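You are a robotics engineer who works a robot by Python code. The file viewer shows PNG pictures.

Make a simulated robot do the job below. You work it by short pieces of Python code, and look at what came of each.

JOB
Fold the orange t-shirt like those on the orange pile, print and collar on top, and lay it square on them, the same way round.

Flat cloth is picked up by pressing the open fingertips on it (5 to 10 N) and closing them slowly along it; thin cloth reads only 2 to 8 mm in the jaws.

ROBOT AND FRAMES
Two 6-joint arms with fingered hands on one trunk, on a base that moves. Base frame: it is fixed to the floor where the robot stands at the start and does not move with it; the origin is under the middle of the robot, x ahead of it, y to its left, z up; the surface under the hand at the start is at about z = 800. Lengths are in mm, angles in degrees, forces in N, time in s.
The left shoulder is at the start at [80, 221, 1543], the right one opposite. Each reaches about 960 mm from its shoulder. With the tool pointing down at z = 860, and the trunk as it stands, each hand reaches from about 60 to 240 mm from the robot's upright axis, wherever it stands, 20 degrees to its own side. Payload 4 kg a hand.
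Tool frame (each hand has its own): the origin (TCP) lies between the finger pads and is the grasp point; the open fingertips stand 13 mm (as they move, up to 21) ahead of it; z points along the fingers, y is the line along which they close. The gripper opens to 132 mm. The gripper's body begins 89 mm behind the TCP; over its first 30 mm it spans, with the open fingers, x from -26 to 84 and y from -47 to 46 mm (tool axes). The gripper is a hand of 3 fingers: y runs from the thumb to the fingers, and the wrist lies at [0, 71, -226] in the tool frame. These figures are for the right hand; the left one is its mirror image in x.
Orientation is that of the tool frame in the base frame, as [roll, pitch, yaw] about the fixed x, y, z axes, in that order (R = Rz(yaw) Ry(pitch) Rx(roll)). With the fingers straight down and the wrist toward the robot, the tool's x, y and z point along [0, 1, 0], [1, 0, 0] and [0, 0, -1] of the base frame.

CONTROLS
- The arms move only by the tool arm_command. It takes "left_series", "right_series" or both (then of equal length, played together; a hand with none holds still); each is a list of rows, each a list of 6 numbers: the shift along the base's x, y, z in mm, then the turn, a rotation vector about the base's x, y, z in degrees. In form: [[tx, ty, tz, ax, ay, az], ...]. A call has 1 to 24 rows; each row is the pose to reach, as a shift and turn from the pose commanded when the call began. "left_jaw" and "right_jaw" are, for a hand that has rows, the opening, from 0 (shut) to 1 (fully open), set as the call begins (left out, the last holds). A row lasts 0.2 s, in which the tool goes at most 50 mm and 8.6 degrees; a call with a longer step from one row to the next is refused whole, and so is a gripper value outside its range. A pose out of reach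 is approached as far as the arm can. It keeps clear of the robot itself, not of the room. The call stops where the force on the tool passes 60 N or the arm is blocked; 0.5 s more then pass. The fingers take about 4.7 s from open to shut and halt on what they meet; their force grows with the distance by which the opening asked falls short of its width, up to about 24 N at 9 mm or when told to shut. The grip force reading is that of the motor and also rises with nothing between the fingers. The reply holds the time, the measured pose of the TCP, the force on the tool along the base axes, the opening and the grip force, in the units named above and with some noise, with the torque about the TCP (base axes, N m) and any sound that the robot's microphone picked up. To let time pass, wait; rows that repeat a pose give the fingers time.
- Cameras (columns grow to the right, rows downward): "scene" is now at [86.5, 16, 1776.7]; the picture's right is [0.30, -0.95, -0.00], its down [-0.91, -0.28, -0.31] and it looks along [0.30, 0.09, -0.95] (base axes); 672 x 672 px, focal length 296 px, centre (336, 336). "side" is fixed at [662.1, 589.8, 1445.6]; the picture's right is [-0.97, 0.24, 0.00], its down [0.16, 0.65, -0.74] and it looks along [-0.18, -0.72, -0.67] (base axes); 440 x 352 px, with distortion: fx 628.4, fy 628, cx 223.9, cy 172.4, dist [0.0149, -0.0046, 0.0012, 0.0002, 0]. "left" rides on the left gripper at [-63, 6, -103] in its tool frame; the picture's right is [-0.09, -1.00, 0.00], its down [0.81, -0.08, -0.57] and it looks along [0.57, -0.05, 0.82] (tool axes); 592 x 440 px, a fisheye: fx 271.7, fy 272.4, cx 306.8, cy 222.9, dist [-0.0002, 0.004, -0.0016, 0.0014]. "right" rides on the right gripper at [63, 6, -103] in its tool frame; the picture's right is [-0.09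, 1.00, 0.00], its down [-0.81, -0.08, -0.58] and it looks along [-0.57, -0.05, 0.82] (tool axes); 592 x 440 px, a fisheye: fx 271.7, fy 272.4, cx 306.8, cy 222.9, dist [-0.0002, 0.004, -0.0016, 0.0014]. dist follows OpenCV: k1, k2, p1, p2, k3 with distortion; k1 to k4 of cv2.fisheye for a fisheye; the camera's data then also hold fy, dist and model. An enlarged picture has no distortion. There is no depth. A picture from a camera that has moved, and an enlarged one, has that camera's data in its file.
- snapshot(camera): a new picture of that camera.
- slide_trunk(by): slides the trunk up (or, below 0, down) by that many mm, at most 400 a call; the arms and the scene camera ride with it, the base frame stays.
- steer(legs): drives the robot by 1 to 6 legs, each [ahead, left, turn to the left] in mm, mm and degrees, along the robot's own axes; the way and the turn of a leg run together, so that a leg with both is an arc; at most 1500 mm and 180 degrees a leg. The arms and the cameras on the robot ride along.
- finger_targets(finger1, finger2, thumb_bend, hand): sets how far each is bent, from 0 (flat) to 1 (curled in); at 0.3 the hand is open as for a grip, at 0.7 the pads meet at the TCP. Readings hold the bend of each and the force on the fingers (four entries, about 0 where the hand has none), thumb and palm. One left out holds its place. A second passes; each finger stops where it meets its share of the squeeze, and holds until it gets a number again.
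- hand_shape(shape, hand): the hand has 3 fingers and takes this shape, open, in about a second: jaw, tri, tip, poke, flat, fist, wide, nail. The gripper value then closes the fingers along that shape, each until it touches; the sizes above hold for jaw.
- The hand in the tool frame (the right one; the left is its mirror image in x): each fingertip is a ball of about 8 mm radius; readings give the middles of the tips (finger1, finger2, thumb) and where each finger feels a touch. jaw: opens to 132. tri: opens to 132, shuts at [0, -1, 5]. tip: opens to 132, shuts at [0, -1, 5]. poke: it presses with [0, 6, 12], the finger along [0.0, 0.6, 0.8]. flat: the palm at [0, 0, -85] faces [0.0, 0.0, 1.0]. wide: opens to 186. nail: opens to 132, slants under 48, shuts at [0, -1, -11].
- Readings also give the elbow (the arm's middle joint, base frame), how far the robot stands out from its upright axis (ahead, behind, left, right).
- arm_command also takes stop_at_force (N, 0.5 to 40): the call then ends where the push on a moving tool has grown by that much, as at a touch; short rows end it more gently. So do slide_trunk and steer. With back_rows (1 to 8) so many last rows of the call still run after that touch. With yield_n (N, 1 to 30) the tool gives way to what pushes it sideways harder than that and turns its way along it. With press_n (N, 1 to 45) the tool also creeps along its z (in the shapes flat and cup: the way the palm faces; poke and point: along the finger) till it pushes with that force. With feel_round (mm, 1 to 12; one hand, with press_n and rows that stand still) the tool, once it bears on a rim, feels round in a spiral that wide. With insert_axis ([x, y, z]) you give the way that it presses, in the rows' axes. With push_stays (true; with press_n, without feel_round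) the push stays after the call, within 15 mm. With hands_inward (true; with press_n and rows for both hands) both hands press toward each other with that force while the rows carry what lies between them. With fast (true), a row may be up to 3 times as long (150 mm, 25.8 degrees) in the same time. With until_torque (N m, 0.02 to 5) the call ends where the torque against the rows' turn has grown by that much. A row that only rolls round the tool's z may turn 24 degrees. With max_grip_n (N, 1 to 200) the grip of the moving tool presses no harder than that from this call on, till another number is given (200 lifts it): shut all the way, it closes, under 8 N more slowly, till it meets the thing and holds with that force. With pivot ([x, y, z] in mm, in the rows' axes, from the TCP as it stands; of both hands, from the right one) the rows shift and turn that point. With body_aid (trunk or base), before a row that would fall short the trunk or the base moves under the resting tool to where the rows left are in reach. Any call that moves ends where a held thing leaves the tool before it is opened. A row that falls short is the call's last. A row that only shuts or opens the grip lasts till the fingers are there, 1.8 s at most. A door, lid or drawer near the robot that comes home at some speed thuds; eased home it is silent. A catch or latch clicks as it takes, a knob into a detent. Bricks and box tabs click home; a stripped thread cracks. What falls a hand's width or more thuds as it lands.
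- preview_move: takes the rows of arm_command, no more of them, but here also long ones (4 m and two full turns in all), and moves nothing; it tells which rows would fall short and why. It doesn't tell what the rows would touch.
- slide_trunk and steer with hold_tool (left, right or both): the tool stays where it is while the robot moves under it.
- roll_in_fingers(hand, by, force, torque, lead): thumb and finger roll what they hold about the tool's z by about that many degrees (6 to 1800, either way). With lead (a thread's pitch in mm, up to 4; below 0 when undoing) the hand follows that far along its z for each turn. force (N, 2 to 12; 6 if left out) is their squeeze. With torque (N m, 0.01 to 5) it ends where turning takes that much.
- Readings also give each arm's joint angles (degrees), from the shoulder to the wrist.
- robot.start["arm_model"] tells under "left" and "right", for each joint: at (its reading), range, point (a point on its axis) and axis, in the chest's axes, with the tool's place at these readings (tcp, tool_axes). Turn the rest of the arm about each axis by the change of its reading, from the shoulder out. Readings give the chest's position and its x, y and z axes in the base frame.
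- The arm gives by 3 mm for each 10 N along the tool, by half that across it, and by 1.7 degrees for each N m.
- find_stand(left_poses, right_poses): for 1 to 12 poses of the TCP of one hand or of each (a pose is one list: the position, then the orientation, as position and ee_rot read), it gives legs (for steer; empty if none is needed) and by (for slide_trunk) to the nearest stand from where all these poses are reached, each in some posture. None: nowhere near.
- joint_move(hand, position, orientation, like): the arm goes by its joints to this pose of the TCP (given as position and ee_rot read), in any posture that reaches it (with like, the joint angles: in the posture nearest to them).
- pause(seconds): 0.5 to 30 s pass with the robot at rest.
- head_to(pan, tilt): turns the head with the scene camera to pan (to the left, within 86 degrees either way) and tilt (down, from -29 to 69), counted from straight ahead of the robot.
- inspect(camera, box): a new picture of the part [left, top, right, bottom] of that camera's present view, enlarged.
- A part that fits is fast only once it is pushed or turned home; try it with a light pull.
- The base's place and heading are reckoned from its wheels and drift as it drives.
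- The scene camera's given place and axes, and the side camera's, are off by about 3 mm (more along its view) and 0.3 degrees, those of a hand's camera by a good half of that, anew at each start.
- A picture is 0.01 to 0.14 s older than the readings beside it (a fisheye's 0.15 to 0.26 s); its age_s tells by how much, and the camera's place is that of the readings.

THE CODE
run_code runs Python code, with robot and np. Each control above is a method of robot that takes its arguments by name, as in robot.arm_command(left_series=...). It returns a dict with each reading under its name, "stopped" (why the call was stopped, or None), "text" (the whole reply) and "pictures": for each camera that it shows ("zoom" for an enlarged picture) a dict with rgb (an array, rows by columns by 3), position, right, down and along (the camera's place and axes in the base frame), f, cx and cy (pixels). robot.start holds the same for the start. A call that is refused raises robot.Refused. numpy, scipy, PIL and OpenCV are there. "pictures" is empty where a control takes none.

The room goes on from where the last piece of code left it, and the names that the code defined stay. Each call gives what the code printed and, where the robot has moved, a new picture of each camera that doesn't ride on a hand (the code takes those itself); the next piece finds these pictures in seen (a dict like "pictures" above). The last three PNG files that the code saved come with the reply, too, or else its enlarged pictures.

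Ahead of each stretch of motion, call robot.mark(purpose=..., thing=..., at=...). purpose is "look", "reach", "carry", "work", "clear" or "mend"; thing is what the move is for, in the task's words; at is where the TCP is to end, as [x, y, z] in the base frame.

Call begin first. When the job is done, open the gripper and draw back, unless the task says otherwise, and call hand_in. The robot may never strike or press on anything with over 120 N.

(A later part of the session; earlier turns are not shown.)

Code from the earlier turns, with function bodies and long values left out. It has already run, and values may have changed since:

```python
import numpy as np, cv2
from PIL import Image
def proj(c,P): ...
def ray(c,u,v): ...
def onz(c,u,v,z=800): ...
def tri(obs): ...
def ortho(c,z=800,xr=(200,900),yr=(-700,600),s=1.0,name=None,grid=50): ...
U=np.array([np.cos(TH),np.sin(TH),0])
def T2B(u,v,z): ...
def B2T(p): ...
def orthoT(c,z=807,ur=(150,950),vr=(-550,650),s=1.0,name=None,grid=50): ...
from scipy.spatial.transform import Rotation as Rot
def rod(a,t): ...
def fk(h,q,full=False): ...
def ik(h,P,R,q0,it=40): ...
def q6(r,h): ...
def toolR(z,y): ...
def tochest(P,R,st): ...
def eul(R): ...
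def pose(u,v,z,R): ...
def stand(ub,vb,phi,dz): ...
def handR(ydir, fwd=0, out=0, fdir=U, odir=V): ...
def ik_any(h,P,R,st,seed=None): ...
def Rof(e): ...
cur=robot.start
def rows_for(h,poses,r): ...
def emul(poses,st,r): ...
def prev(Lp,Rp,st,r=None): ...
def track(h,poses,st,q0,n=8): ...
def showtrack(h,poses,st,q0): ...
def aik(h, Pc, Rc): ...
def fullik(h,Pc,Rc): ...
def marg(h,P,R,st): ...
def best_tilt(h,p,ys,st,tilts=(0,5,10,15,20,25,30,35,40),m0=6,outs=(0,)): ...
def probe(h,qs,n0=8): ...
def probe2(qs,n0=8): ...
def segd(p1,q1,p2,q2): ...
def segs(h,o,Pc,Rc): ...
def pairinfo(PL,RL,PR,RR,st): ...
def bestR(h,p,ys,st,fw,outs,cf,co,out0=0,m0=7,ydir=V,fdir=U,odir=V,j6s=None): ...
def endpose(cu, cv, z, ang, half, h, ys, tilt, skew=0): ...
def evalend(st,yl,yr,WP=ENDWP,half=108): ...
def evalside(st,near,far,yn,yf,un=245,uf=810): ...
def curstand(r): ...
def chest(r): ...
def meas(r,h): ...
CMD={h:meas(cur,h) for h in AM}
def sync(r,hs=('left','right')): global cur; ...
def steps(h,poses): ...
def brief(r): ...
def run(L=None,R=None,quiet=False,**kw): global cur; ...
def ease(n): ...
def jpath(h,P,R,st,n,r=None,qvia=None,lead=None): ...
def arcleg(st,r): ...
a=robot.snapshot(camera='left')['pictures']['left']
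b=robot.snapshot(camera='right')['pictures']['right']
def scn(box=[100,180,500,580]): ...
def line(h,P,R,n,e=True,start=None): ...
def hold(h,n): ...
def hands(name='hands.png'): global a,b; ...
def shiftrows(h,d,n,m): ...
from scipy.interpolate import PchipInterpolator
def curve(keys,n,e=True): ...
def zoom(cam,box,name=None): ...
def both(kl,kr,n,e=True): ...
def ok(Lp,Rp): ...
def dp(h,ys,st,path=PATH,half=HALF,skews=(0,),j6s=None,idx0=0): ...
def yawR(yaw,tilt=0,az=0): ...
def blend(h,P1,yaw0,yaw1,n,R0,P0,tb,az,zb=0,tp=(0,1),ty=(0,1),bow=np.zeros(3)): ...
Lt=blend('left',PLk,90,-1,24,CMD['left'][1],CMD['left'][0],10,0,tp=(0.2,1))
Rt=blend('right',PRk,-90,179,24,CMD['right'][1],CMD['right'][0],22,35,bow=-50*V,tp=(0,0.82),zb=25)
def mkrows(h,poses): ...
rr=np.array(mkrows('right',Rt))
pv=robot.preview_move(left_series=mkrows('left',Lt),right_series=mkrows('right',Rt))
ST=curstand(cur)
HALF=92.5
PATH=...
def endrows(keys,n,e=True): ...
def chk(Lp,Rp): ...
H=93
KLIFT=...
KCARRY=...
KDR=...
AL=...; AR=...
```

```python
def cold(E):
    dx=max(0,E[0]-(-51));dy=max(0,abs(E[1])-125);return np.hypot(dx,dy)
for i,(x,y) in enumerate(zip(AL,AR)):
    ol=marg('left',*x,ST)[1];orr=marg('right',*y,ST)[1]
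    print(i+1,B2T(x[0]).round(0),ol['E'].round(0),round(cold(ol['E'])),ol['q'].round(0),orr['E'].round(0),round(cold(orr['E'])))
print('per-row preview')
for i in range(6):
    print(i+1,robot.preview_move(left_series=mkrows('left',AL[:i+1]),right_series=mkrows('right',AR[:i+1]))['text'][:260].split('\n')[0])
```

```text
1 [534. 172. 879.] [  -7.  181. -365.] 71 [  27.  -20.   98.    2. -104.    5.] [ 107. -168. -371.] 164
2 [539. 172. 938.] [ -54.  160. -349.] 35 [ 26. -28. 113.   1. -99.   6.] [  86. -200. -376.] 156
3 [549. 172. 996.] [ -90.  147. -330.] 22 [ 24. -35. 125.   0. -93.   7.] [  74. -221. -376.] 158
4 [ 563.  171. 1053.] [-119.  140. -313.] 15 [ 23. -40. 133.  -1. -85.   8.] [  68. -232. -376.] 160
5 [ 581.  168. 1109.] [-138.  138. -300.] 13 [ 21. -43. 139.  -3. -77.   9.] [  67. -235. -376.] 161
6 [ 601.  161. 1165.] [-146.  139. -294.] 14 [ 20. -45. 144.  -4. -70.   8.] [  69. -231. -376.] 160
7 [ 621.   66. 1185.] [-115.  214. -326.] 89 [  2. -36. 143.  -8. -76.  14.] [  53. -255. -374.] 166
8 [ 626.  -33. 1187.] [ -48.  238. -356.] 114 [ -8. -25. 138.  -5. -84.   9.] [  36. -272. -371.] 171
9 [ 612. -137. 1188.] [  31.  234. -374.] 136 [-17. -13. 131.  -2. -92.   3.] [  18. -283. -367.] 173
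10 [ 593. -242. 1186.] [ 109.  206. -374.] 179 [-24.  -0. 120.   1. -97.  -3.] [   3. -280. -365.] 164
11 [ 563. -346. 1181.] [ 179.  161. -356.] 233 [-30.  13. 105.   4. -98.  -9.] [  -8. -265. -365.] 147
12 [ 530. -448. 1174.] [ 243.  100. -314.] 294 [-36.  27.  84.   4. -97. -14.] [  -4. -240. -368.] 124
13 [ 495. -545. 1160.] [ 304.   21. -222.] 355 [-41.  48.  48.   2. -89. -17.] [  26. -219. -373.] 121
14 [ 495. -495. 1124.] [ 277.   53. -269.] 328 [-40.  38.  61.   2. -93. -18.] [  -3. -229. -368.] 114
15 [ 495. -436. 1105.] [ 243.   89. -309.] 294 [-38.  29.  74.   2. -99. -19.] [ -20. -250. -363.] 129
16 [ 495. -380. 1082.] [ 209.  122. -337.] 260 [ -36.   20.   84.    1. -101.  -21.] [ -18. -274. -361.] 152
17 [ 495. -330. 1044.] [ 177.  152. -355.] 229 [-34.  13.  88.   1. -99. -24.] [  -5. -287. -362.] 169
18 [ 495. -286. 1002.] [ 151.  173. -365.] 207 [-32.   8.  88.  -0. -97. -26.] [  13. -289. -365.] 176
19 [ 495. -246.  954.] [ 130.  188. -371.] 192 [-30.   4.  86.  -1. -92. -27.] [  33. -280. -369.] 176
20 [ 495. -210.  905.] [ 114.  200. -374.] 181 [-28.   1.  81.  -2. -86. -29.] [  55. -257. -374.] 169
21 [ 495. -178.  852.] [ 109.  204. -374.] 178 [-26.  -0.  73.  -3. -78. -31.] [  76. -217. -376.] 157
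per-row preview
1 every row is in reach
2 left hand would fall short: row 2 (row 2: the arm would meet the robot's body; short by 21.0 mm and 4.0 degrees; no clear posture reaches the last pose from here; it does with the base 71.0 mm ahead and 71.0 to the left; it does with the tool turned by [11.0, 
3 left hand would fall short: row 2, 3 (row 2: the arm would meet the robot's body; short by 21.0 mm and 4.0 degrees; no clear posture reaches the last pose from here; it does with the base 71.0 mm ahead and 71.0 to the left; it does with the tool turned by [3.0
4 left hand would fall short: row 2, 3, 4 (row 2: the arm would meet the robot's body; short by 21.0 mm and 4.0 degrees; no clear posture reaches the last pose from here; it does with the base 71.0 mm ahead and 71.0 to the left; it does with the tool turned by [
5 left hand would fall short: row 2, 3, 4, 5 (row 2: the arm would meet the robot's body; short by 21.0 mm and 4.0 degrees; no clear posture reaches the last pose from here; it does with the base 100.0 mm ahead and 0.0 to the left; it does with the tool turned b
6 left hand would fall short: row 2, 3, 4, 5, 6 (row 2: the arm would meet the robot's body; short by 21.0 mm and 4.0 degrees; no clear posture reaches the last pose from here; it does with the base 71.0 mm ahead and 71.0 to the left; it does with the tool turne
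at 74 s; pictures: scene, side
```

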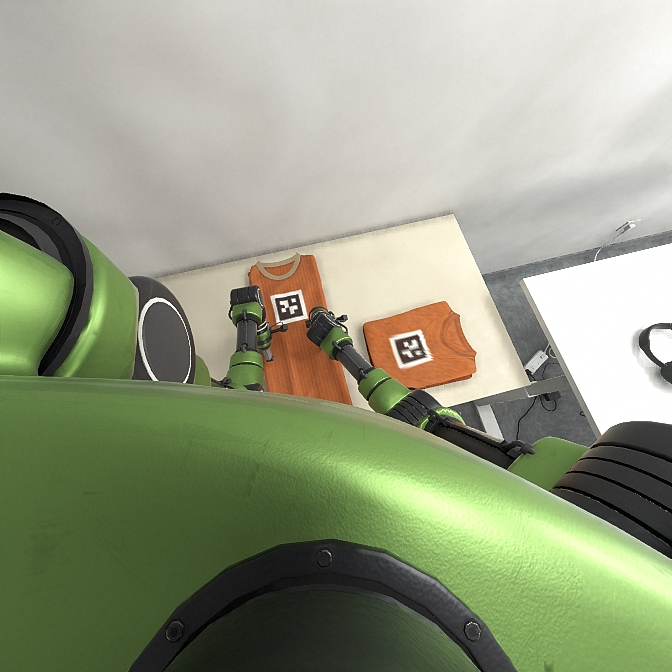

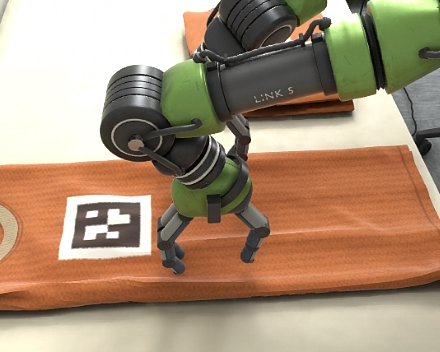

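```python
def chk(Lp,Rp):
    ml=[marg('left',*p,ST) for p in Lp];mr=[marg('right',*p,ST) for p in Rp]
    ps=[pairinfo(*x,*y,ST) for x,y in zip(Lp,Rp)]
    print('L',[int(m[0]) for m in ml]);print('R',[int(m[0]) for m in mr]);print('clear',[p and round(p[2]) for p in ps]);print('col',[m[1] and round(cold(m[1]['E'])) for m in ml])
for z,u in ((870,555),(940,590),(1020,630),(1100,670),(1165,700),(1165,730)):
    print(z,u,[(t,int(marg('left',*endpose(u,76,z,-1,H,'left',1,t),ST)[0]),int(cold(marg('left',*endpose(u,76,z,-1,H,'left',1,t),ST)[1]['E']))) for t in (10,20,25,30,40,45,50,55,60)])
KLIFT=[(531,79.5,820,-1,0,0,H),(556,79,868,-1,10,8,H),(598,78,935,-1,22,18,H),(645,76,1010,-1,35,30,H),(690,73,1090,-2,46,40,H),(720,62,1165,-4,54,46,H)]
KCARRY=[KLIFT[-1],(700,-40,1185,-17,59,50,H),(600,-235,1188,-48,62,52,H),(470,-425,1178,-78,57,49,H),(402,-545,1160,-90,48,42,H)]
KDR=[KCARRY[-1],(402,-490,1122,-90,46,40,H),(402,-405,1095,-90,44,38,H),(402,-325,1040,-90,42,34,H),(402,-255,965,-90,38,29,H),(402,-203,895,-90,36,28,H),(402,-178,852,-90,35,28,H)]
AL=[];AR=[]
for kk,n,m in ((KLIFT,18,8),(KCARRY,24,7),(KDR,24,9)):
    Lp,Rp=endrows(kk,n);chk(Lp,Rp);Lp,Rp=endrows(kk,m,False);AL+=Lp;AR+=Rp
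print(robot.preview_move(left_series=mkrows('left',AL),right_series=mkrows('right',AR))['text'][:900])
```

```text
870 555 [(10, 6, 112), (20, 17, 75), (25, 23, 60), (30, 30, 48), (40, 36, 37), (45, 34, 35), (50, 33, 36), (55, 32, 38), (60, 31, 43)]
940 590 [(10, -5, 131), (20, 5, 92), (25, 11, 74), (30, 17, 57), (40, 31, 37), (45, 35, 32), (50, 33, 29), (55, 31, 28), (60, 30, 28)]
1020 630 [(10, -18, 171), (20, -9, 131), (25, -3, 111), (30, 2, 91), (40, 16, 55), (45, 23, 41), (50, 25, 34), (55, 25, 29), (60, 26, 25)]
1100 670 [(10, -31, 229), (20, -22, 191), (25, -17, 171), (30, -12, 149), (40, 0, 106), (45, 7, 84), (50, 15, 65), (55, 16, 48), (60, 16, 37)]
1165 700 [(10, -40, 282), (20, -33, 248), (25, -28, 229), (30, -23, 209), (40, -11, 165), (45, -5, 142), (50, 2, 118), (55, 9, 95), (60, 11, 74)]
1165 730 [(10, -38, 307), (20, -31, 274), (25, -27, 255), (30, -22, 236), (40, -11, 194), (45, -5, 171), (50, 1, 148), (55, 9, 126), (60, 14, 104)]
L [6, 6, 7, 7, 7, 7, 8, 9, 9, 10, 10, 10, 10, 10, 9, 8, 8, 7]
R [25, 29, 33, 37, 40, 40, 41, 43, 45, 46, 47, 48, 49, 49, 48, 47, 46, 45]
clear [49, 49, 49, 49, 49, 49, 49, 49, 49, 49, 49, 49, 49, 49, 49, 49, 49, 49]
col [140, 128, 117, 108, 100, 95, 91, 87, 85, 85, 88, 92, 97, 103, 109, 115, 121, 127]
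L [8, 9, 9, 10, 11, 12, 12, 13, 14, 14, 15, 15, 15, 15, 15, 15, 16, 17, 17, 18, 20, 21, 23, 21]
R [46, 48, 49, 47, 44, 42, 40, 37, 35, 33, 31, 29, 28, 27, 26, 25, 24, 24, 24, 24, 24, 24, 25, 25]
clear [50, 50, 50, 50, 50, 50, 50, 50, 50, 50, 50, 50, 50, 50, 50, 50, 50, 49, 49, 49, 49, 49, 49, 49]
col [128, 129, 132, 136, 141, 146, 151, 157, 164, 172, 181, 192, 205, 218, 231, 246, 261, 276, 292, 307, 321, 334, 345, 355]
L [23, 24, 23, 21, 20, 18, 16, 14, 14, 14, 14, 15, 16, 17, 19, 20, 22, 25, 27, 29, 31, 33, 35, 37]
R [26, 26, 26, 27, 27, 27, 27, 27, 28, 24, 20, 17, 14, 12, 10, 9, 7, 6, 6, 5, 6, 6, 6, 7]
clear [49, 49, 49, 48, 45, 42, 38, 34, 32, 29, 28, 26, 25, 24, 24, 24, 25, 27, 29, 32, 35, 38, 41, 44]
col [350, 344, 337, 329, 319, 307, 295, 281, 268, 255, 241, 229, 219, 210, 203, 197, 191, 187, 183, 181, 179, 178, 178, 178]
every row is in reach
left fingertips at the last pose, as now bent (base frame): [[444.0, -287.0, 873.0], [467.0, -291.0, 873.0], [466.0, -220.0, 824.0]]
right fingertips at the last pose, as now bent (base frame): [[270.0, -188.0, 829.0], [294.0, -193.0, 828.0], [271.0, -264.0, 870.0]]
at 74 s; pictures: scene, side
```

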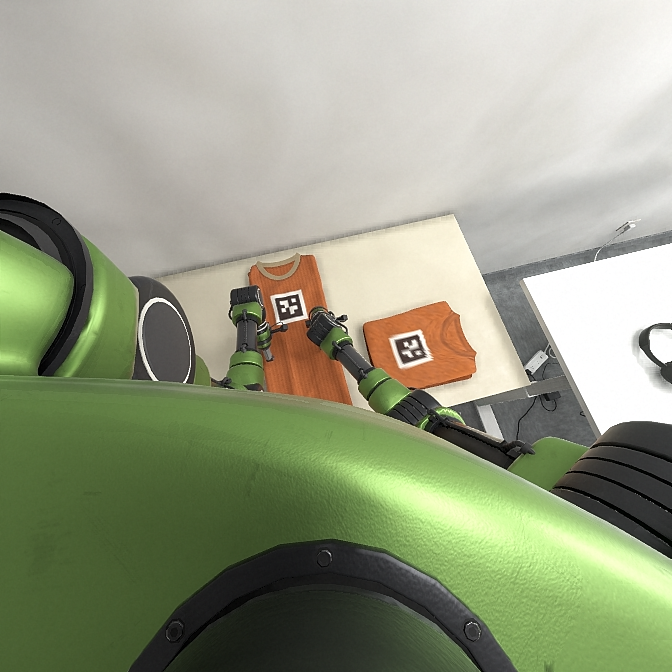

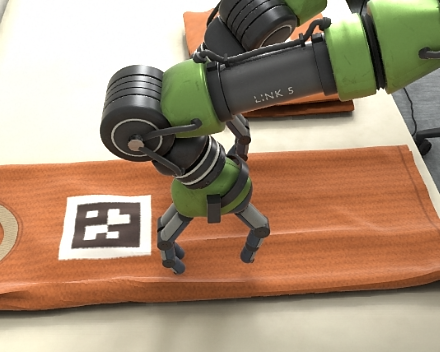

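```python
robot.mark(purpose='reach',thing='middle of the folded strip of the t-shirt',at=[*map(float,T2B(532.5,172,818))])
r=run(line('left',T2B(532.5,172,826),CMD['left'][1],3),line('right',T2B(529.5,-13,826),CMD['right'][1],3),quiet=True)
r=run(hold('left',8),hold('right',8),press_n=8)
hands('h0.png')
if min(r['left_ft_force'][2],r['right_ft_force'][2])>5:
    robot.mark(purpose='work',thing='pinch the strip on its cross fold line',at=[*map(float,T2B(563,172,818))])
    r=run(shiftrows('left',31*U,13,4),shiftrows('right',31*U,13,4),press_n=8,left_jaw=0,right_jaw=0)
    hands()
```

```text
t 77.0 stopped None
  left uvz [532.7 171.9 817. ] F [-0.1  0.9  8. ] gap 68.6 grip 0.1 ff [0.0, 0.0, 0.0, 0.1, 0.0, 0.1] tips [[-11.5, 41.4, 5.0], [12.3, 42.0, 4.9], [-0.2, -44.1, 3.1]] q [  27.   -7.   74.    3. -107.    4.]
  right uvz [529.  -13.2 817.7] F [ 0.8 -1.5  7.7] gap 68.6 grip 0.2 ff [0.0, 0.0, 0.0, 0.1, 0.0, 0.0] tips [[12.5, 42.1, 4.7], [-12.2, 42.1, 5.0], [-0.4, -42.9, 4.2]] q [ -55.   15.   48.  -32.  -30. -133.]
t 81.0 stopped None
  left uvz [564.2 171.8 817.2] F [1.6 1.1 6. ] gap 10.2 grip 23.7 ff [0.0, 0.1, 0.0, 0.0, 0.0, 0.1] tips [[-12.3, 4.6, 4.6], [12.9, 5.4, 3.6], [0.5, -19.3, 3.0]] q [  27.   -2.   70.    3. -107.    4.]
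  right uvz [560.2 -13.2 817. ] F [-0.1 -0.6  6.5] gap 13.5 grip 23.7 ff [0.0, 0.0, 0.0, 0.0, 0.0, 0.0] tips [[12.8, 18.2, 3.8], [-11.9, 17.9, 3.8], [0.1, -7.1, 2.0]] q [ -54.   21.   38.  -34.  -26. -130.]
at 81 s; pictures: scene, side, h0.png, hands.png
```

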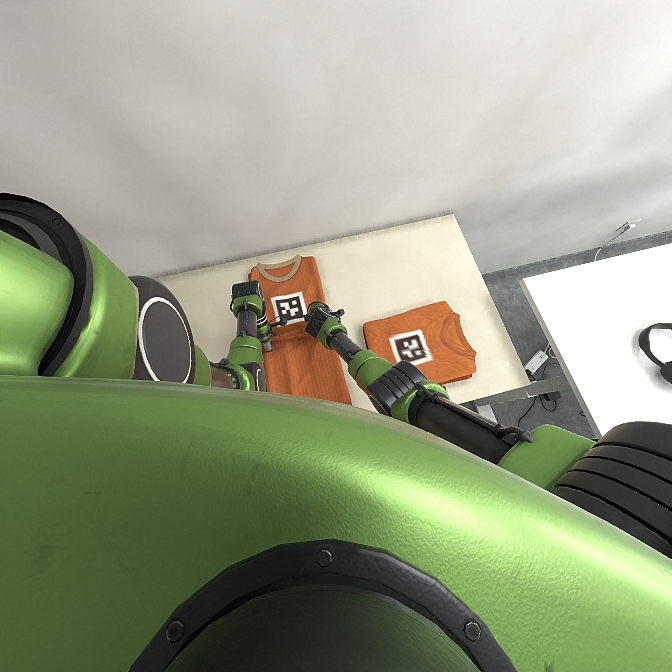

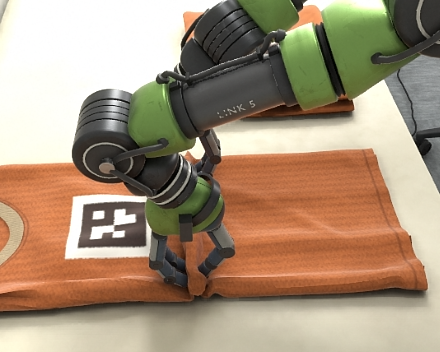

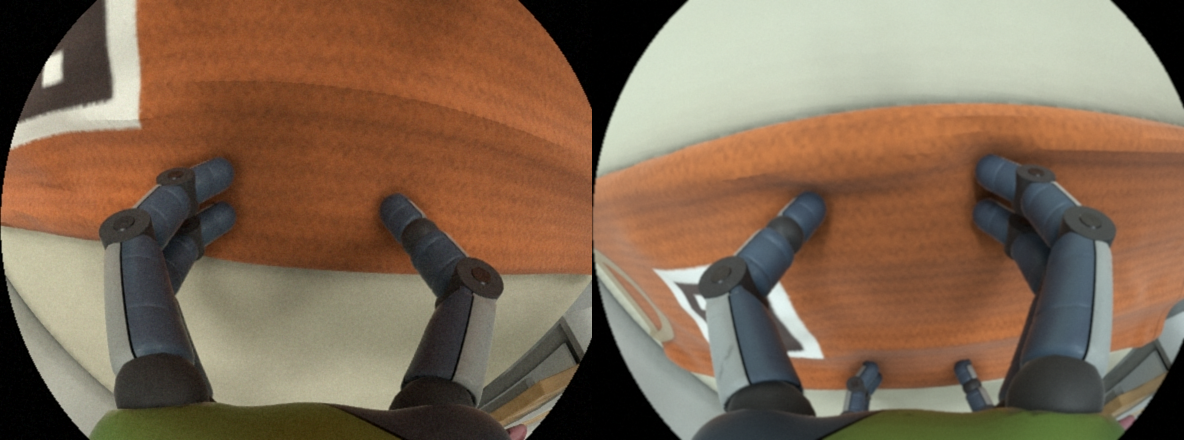

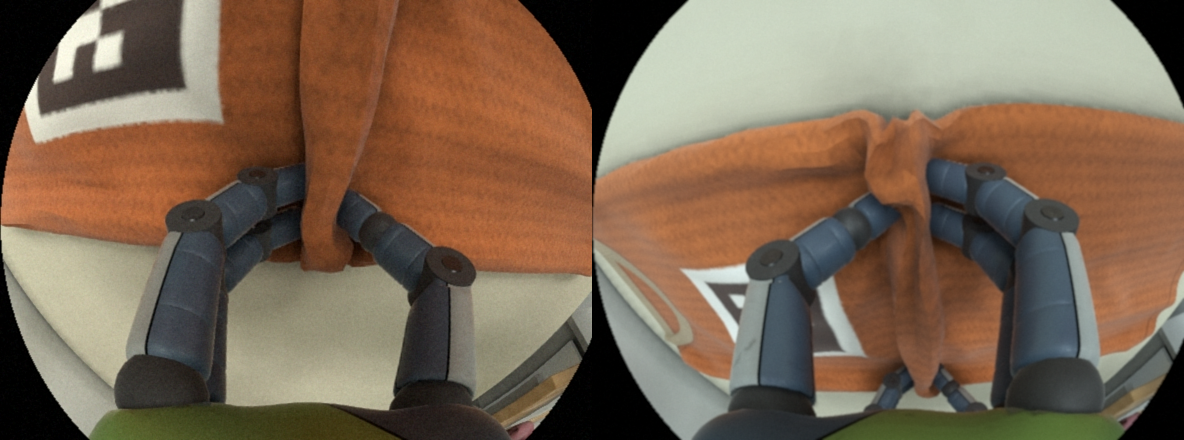

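```python
sync(cur)
H=93.5
KLIFT=[(562,79.3,819,-1,0,0,92.5),(574,79,868,-1,10,8,H),(604,78,935,-1,22,18,H),(645,76,1010,-1,35,30,H),(690,73,1090,-2,46,40,H),(720,62,1172,-4,55,47,H)]
Lp,Rp=endrows(KLIFT,22)
if ok(Lp,Rp):
    robot.mark(purpose='work',thing='fold the t-shirt in half by lifting its middle',at=[*map(float,Lp[-1][0])])
    r=run(Lp,Rp)
    hands()
    zz=zoom('scene',[200,190,400,390],'a.png')
```

```text
t 86.5 stopped None
  left uvz [ 725.9  155.4 1169.6] F [ 0.2 -1.2 -1.1] gap 9.9 grip 24.3 ff [0.1, 0.0, 0.0, 0.1, 0.1, 0.0] tips [[-11.9, 5.3, 5.8], [11.5, 6.6, 4.3], [-0.5, -16.1, 2.3]] q [  25.  -11.  133.   -1. -107.    3.]
  right uvz [ 712.8  -32.1 1169. ] F [ 0.4  1.6 -1.1] gap 12.5 grip 23.7 ff [0.0, 0.1, 0.0, 0.0, 0.0, 0.0] tips [[11.9, 16.7, 4.5], [-11.9, 15.9, 4.3], [-0.3, -5.9, 2.2]] q [ -52.   12.   92.  -56.  -29. -127.]
at 88 s; pictures: scene, side, hands.png, a.png
```

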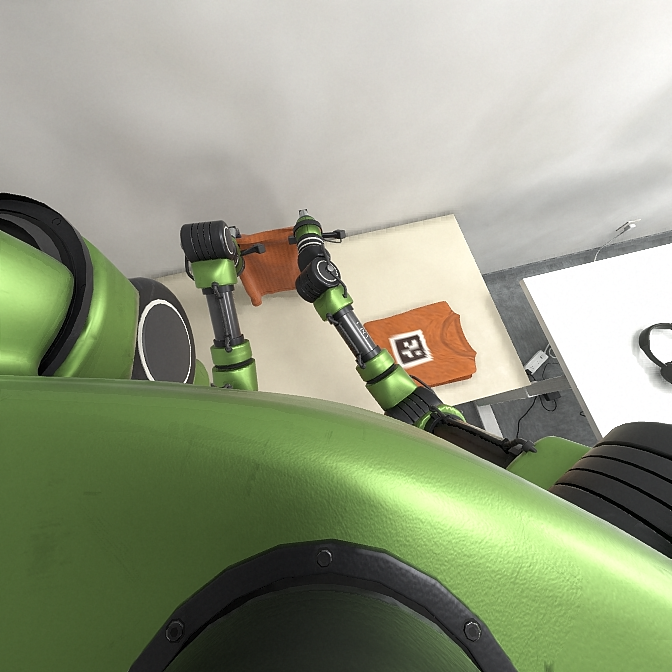

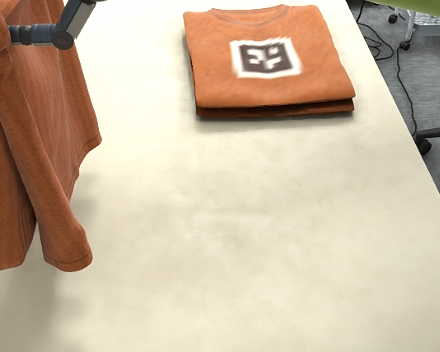

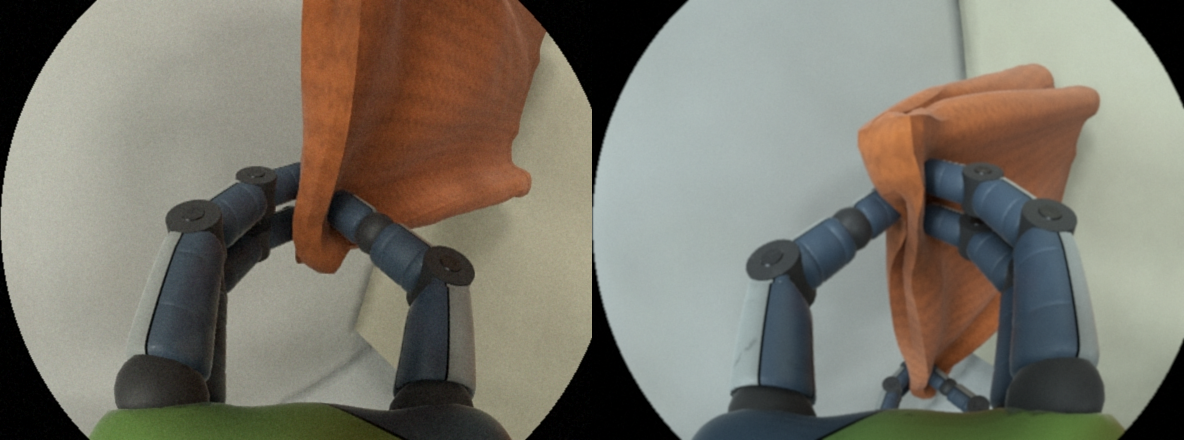

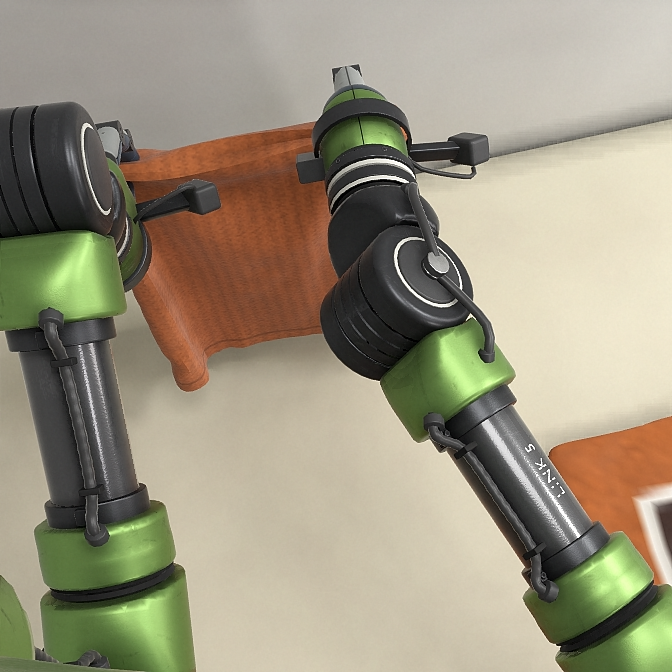

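```python
sd=robot.snapshot(camera='side')['pictures']['side']
s2=zoom('side',[0,80,180,300]);Image.fromarray(s2['rgb']).save('a.png')
h1=zoom('left',[380,0,592,260]);h2=zoom('right',[300,30,540,330])
Image.fromarray(np.hstack([h1['rgb'],h2['rgb']])).save('b.png')
print('hem left corner',[x if i else B2T(x).round(0) for i,x in enumerate(tri([(zz,192,388),(sd,72,270),(a,528,186)]))])
print('hem notch',[x if i else B2T(x).round(0) for i,x in enumerate(tri([(zz,208,355),(sd,69,206),(a,513,163)]))])
print('hem right corner',[x if i else B2T(x).round(0) for i,x in enumerate(tri([(sd,101,140),(b,1098-592,100)]))])
```

```text
hem left corner [array([691., 186., 849.]), [np.float64(0.9856923217198472), np.float64(10.886159080389433), np.float64(10.92373835422272)]]
hem notch [array([694., 152., 920.]), [np.float64(7.172543023758837), np.float64(4.018048060372079), np.float64(3.563254986898019)]]
hem right corner [array([679., -52., 856.]), [np.float64(0.017210973314647375), np.float64(0.017210973314675297)]]
at 88 s; pictures: a.png, b.png
```

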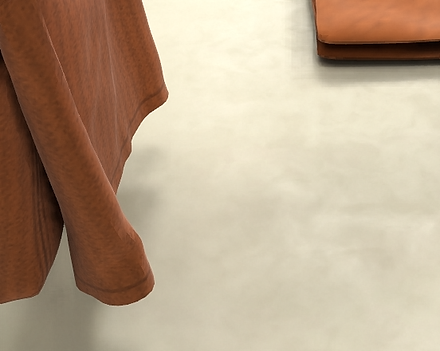

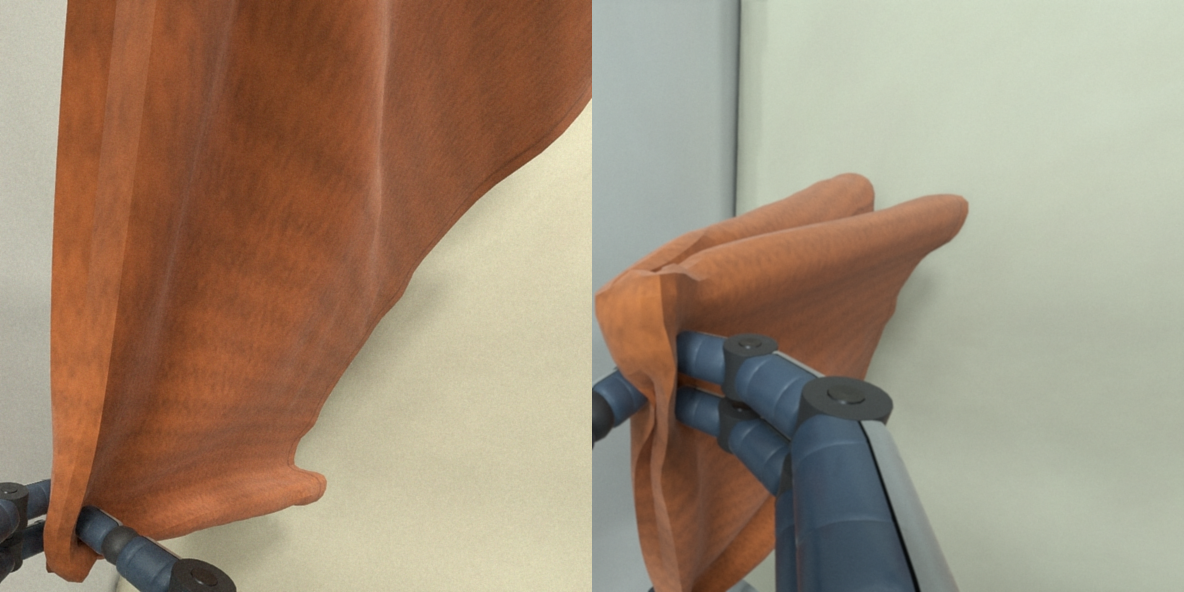

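```python
KCARRY=[KLIFT[-1],(700,-40,1192,-17,60,51,H),(605,-235,1200,-48,63,53,H),(490,-435,1192,-78,58,50,H),(422,-562,1168,-89.3,52,45,H)]
Lp,Rp=endrows(KCARRY,24)
# slower toward the end, so that it does not swing
t=np.linspace(0,1,25)[1:];tt=0.25*t+0.75*(t*t*(3-2*t))
keys=np.array(KCARRY,float);d=np.r_[0,np.cumsum(np.linalg.norm(np.diff(keys[:,:3],axis=0),axis=1))]
c=PchipInterpolator(d/d[-1],keys)(tt)
Lp=[endpose(*k[:4],k[6],'left',1,k[4]) for k in c];Rp=[endpose(*k[:4],k[6],'right',-1,k[5]) for k in c]
chk(Lp,Rp);print(steps('left',Lp),steps('right',Rp))
if ok(Lp,Rp):
    robot.mark(purpose='carry',thing='folded t-shirt to the orange pile',at=[*map(float,T2B(495,-178,855))])
    r=run(Lp,Rp)
    hands()
    zz=zoom('scene',[350,220,570,440],'a.png')
    s2=zoom('side',[150,0,390,150],'b.png')
```

```text
L [8, 8, 9, 10, 11, 11, 12, 13, 13, 14, 14, 15, 15, 15, 15, 16, 17, 18, 20, 22, 25, 27, 22, 17]
R [46, 48, 49, 47, 45, 43, 40, 37, 35, 32, 30, 29, 27, 27, 26, 25, 25, 25, 26, 26, 27, 28, 28, 29]
clear [50, 51, 51, 51, 51, 51, 51, 51, 51, 51, 51, 51, 51, 51, 51, 51, 50, 49, 49, 50, 50, 50, 50, 50]
col [126, 127, 129, 132, 137, 143, 149, 156, 164, 174, 185, 199, 215, 233, 251, 269, 287, 304, 318, 331, 343, 353, 361, 366]
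(np.float64(44.8667120411694), np.float64(5.685160335106449)) (np.float64(39.05922795158461), np.float64(5.672617217285971))
t 94.3 stopped None
  left uvz [ 514.6 -560.6 1165.6] F [-0.2 -0.5 -1.2] gap 9.2 grip 23.7 ff [0.0, 0.0, 0.0, 0.0, 0.0, 0.0] tips [[-12.8, 3.9, 5.1], [12.3, 5.9, 4.1], [0.0, -14.7, 1.6]] q [-40.  50.  44.   4. -83. -17.]
  right uvz [ 328.3 -564.4 1165.7] F [ 1.6 -0.5  0.9] gap 11.6 grip 24.0 ff [0.0, 0.0, 0.0, 0.0, 0.1, 0.1] tips [[12.1, 17.1, 3.4], [-11.4, 16.1, 5.4], [0.3, -4.2, 0.5]] q [   3.  -10.  118.  -72.  -58. -114.]
at 95 s; pictures: scene, side, hands.png, a.png, b.png
```

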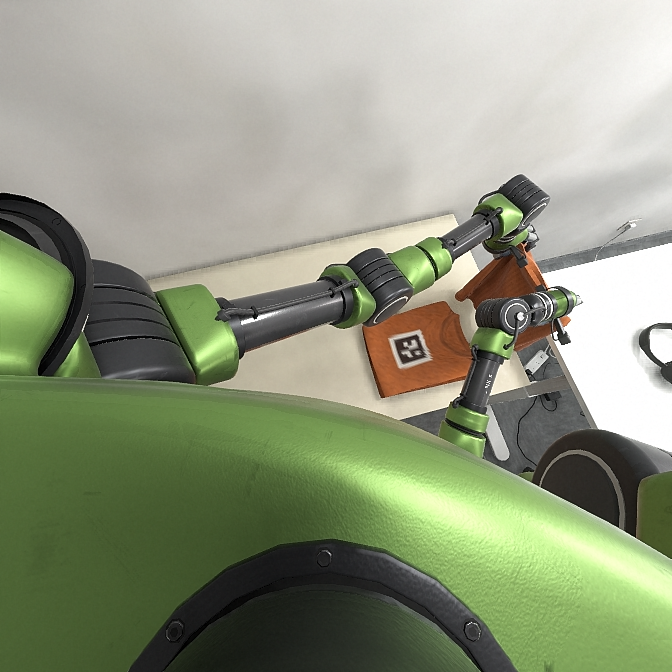

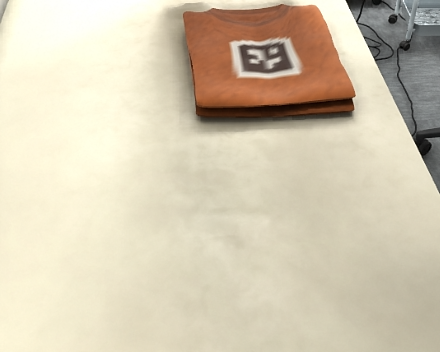

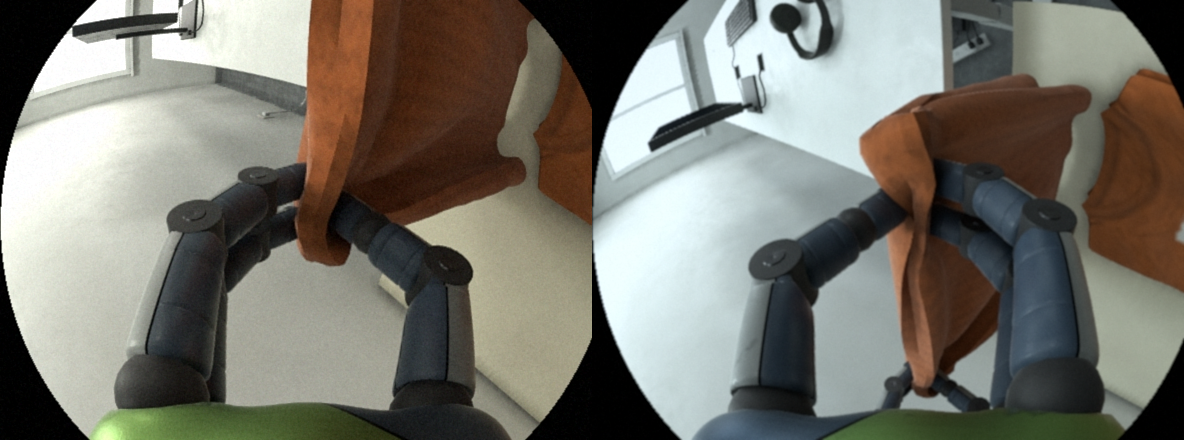

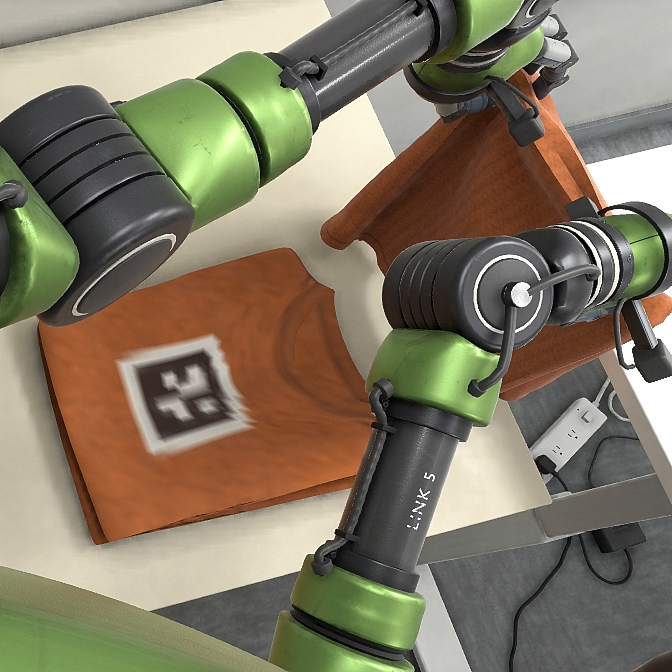

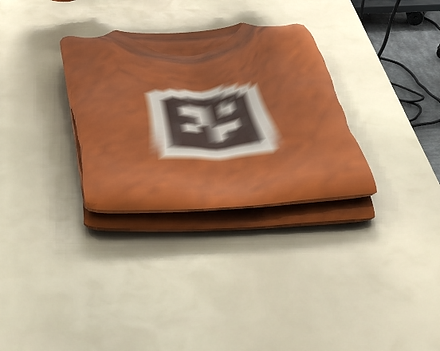

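```python
KD1=[KCARRY[-1],(416,-520,1138,-89.3,50,43,H),(408,-465,1121,-89.3,47,40,H),(403,-400,1098,-89.3,45,38,H),(402,-325,1042,-89.3,42,34,H)]
Lp,Rp=endrows(KD1,16)
if ok(Lp,Rp):
    robot.mark(purpose='carry',thing='lay the folded t-shirt on the orange pile',at=[*map(float,T2B(495,-178,855))])
    r=run(Lp,Rp)
    hands()
    zz=zoom('scene',[340,220,540,420],'a.png')
    s2=zoom('side',[150,0,390,150],'b.png')
```

```text
t 99.3 stopped None
  left uvz [ 494.3 -323.  1039.7] F [ 0.4 -0.  -0.8] gap 9.2 grip 24.8 ff [0.0, 0.1, 0.1, 0.0, 0.0, 0.1] tips [[-12.8, 3.9, 5.1], [12.3, 5.9, 4.1], [0.0, -14.7, 1.6]] q [-34.  12.  89.   1. -99. -22.]
  right uvz [ 308.  -326.8 1040.2] F [ 1.7 -0.1  0.2] gap 11.6 grip 23.5 ff [0.0, 0.0, 0.1, 0.0, 0.0, 0.0] tips [[12.4, 16.8, 5.2], [-11.4, 16.1, 5.4], [0.1, -2.8, 0.8]] q [-40. -22. 113. -74. -98. -88.]
at 101 s; pictures: scene, side, hands.png, a.png, b.png
```

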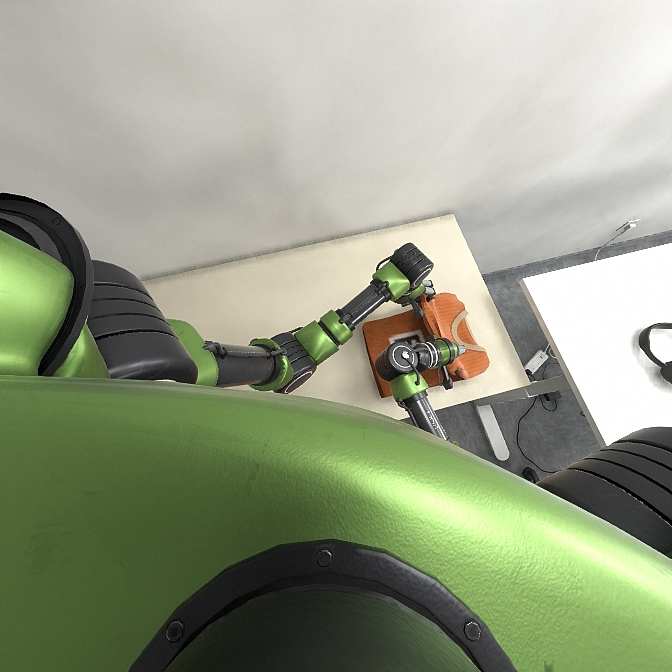

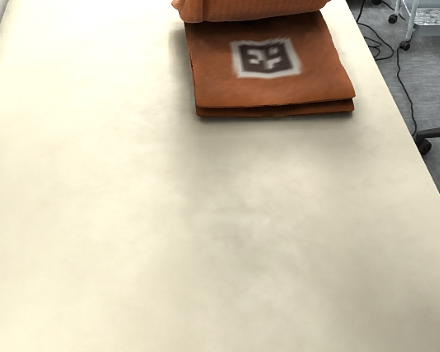

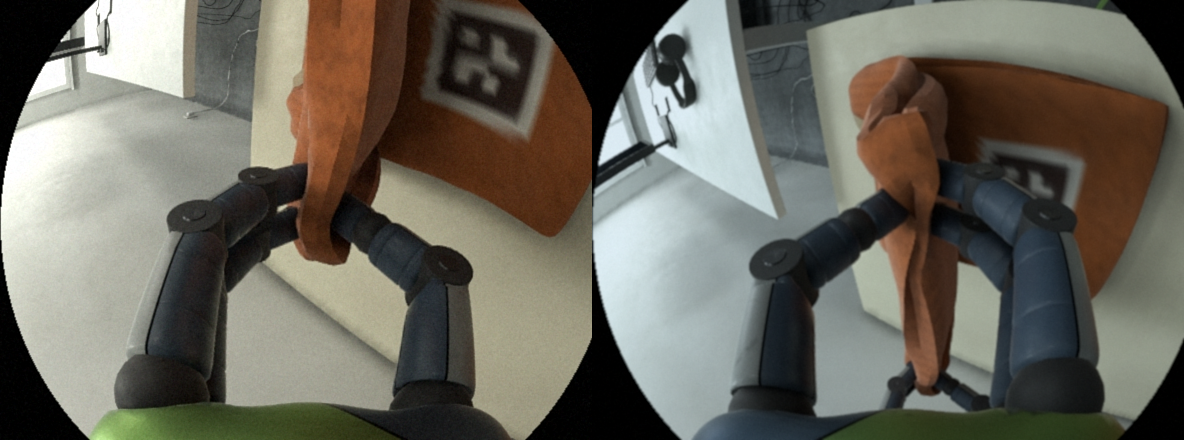

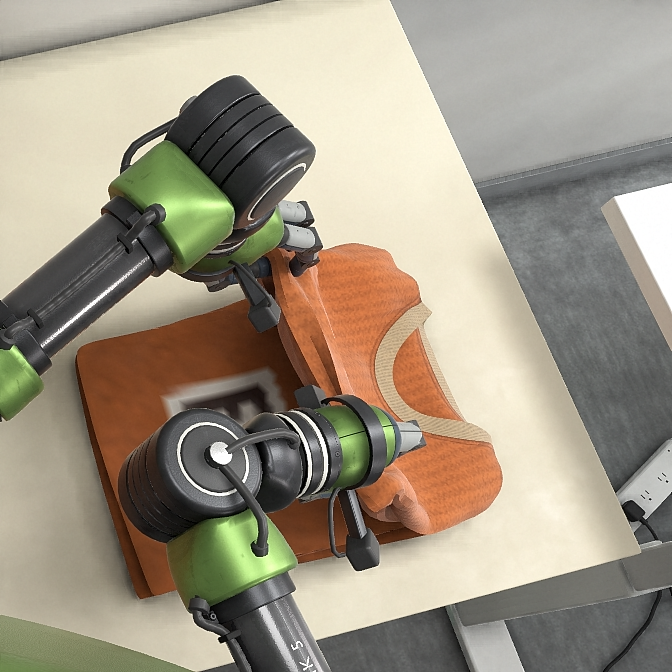

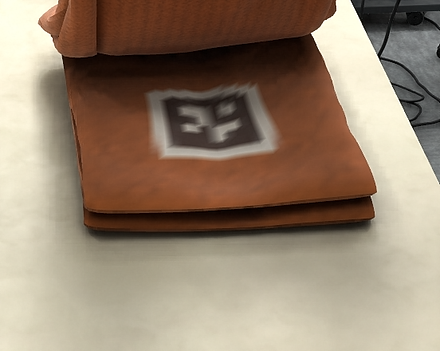

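```python
orthoT(zz,850,ur=(200,620),vr=(-600,-100),s=2,grid=20,name='a.png')
i1=orthoT(a,830,ur=(200,620),vr=(-560,-100),s=1.5,grid=20);i2=orthoT(b,830,ur=(200,620),vr=(-560,-100),s=1.5,grid=20)
Image.fromarray(np.hstack([i1,i2])).save('b.png')
s2=zoom('side',[160,0,340,50],'c.png')
```

```text
at 103 s; pictures: a.png, b.png, c.png
```

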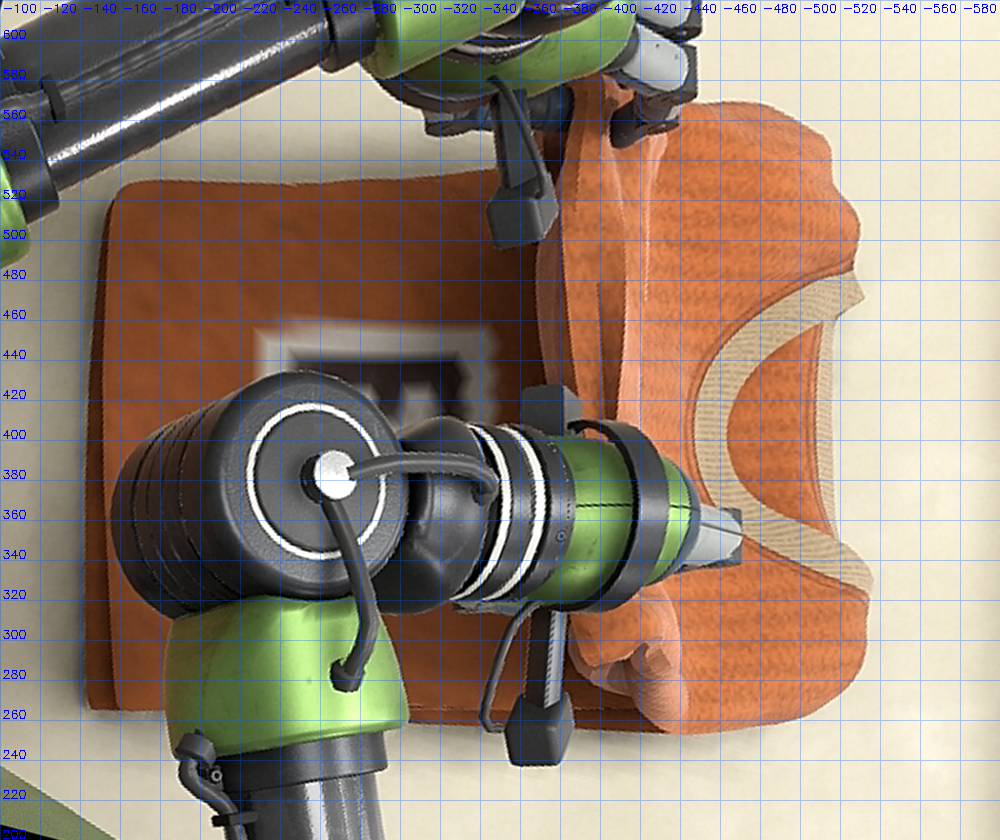

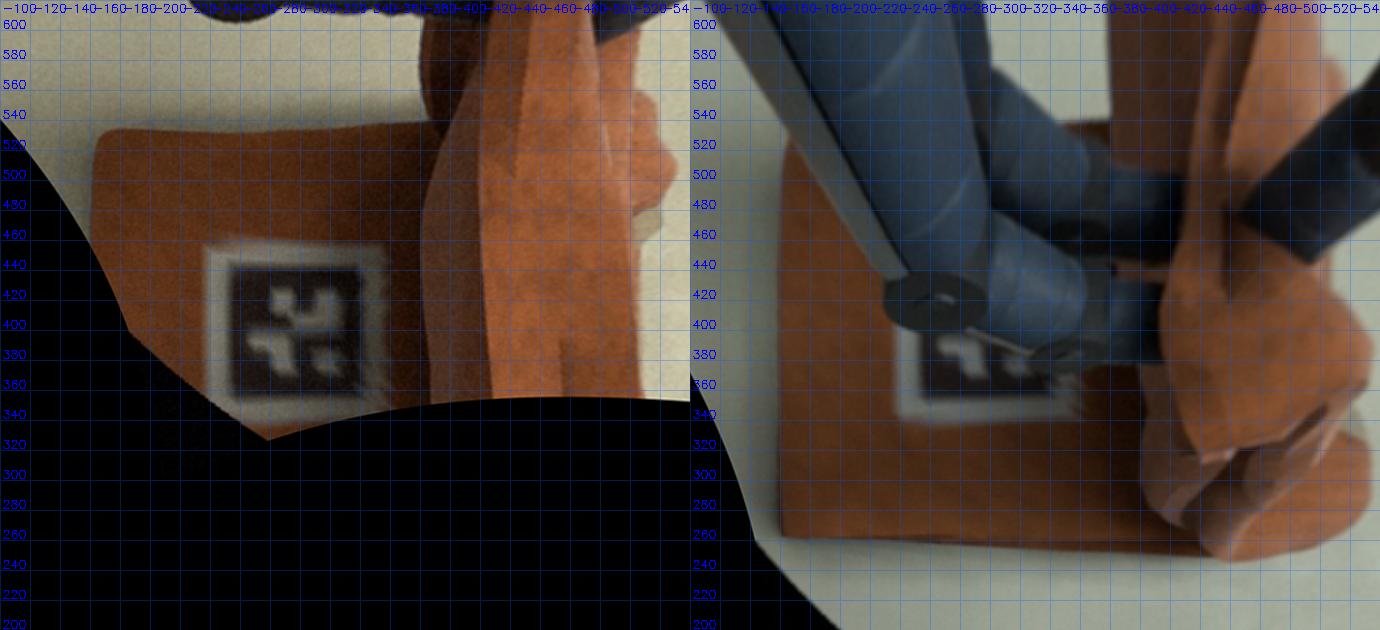

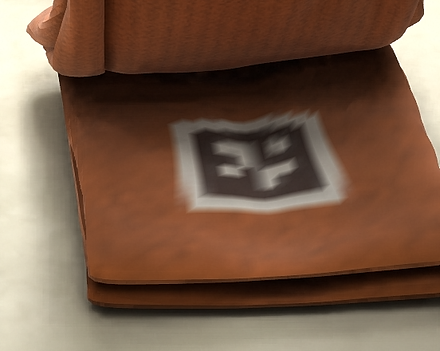

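```python
KD2=[KD1[-1],(401,-255,967,-89.3,38,29,H),(400,-204,897,-89.3,36,28,H),(399,-180,855,-89.3,35,28,H)]
Lp,Rp=endrows(KD2,15)
if ok(Lp,Rp):
    r=run(Lp,Rp)
    hands()
    zz=zoom('scene',[340,240,520,420],'a.png')
    s2=zoom('side',[150,0,390,150],'b.png')
```

```text
t 106.2 stopped None
  left uvz [ 492.  -180.   857.9] F [-0.5 -2.7 12.3] gap 9.9 grip 24.0 ff [0.0, 0.1, 0.0, 0.1, 0.1, 0.0] tips [[-12.8, 3.9, 5.1], [12.3, 5.9, 4.1], [-0.5, -15.9, 2.1]] q [-27.  -0.  75.  -3. -78. -29.]
  right uvz [ 305.1 -180.1  856.8] F [ 3.2 -3.5 14.7] gap 11.6 grip 23.9 ff [0.7, 4.8, 0.0, 0.1, 0.1, 0.1] tips [[12.4, 17.9, 5.4], [-11.4, 16.1, 5.4], [-0.1, -2.3, -0.1]] q [ -67.   -7.   70.  -53. -108.  -51.]
at 106 s; pictures: scene, side, hands.png, a.png, b.png
```

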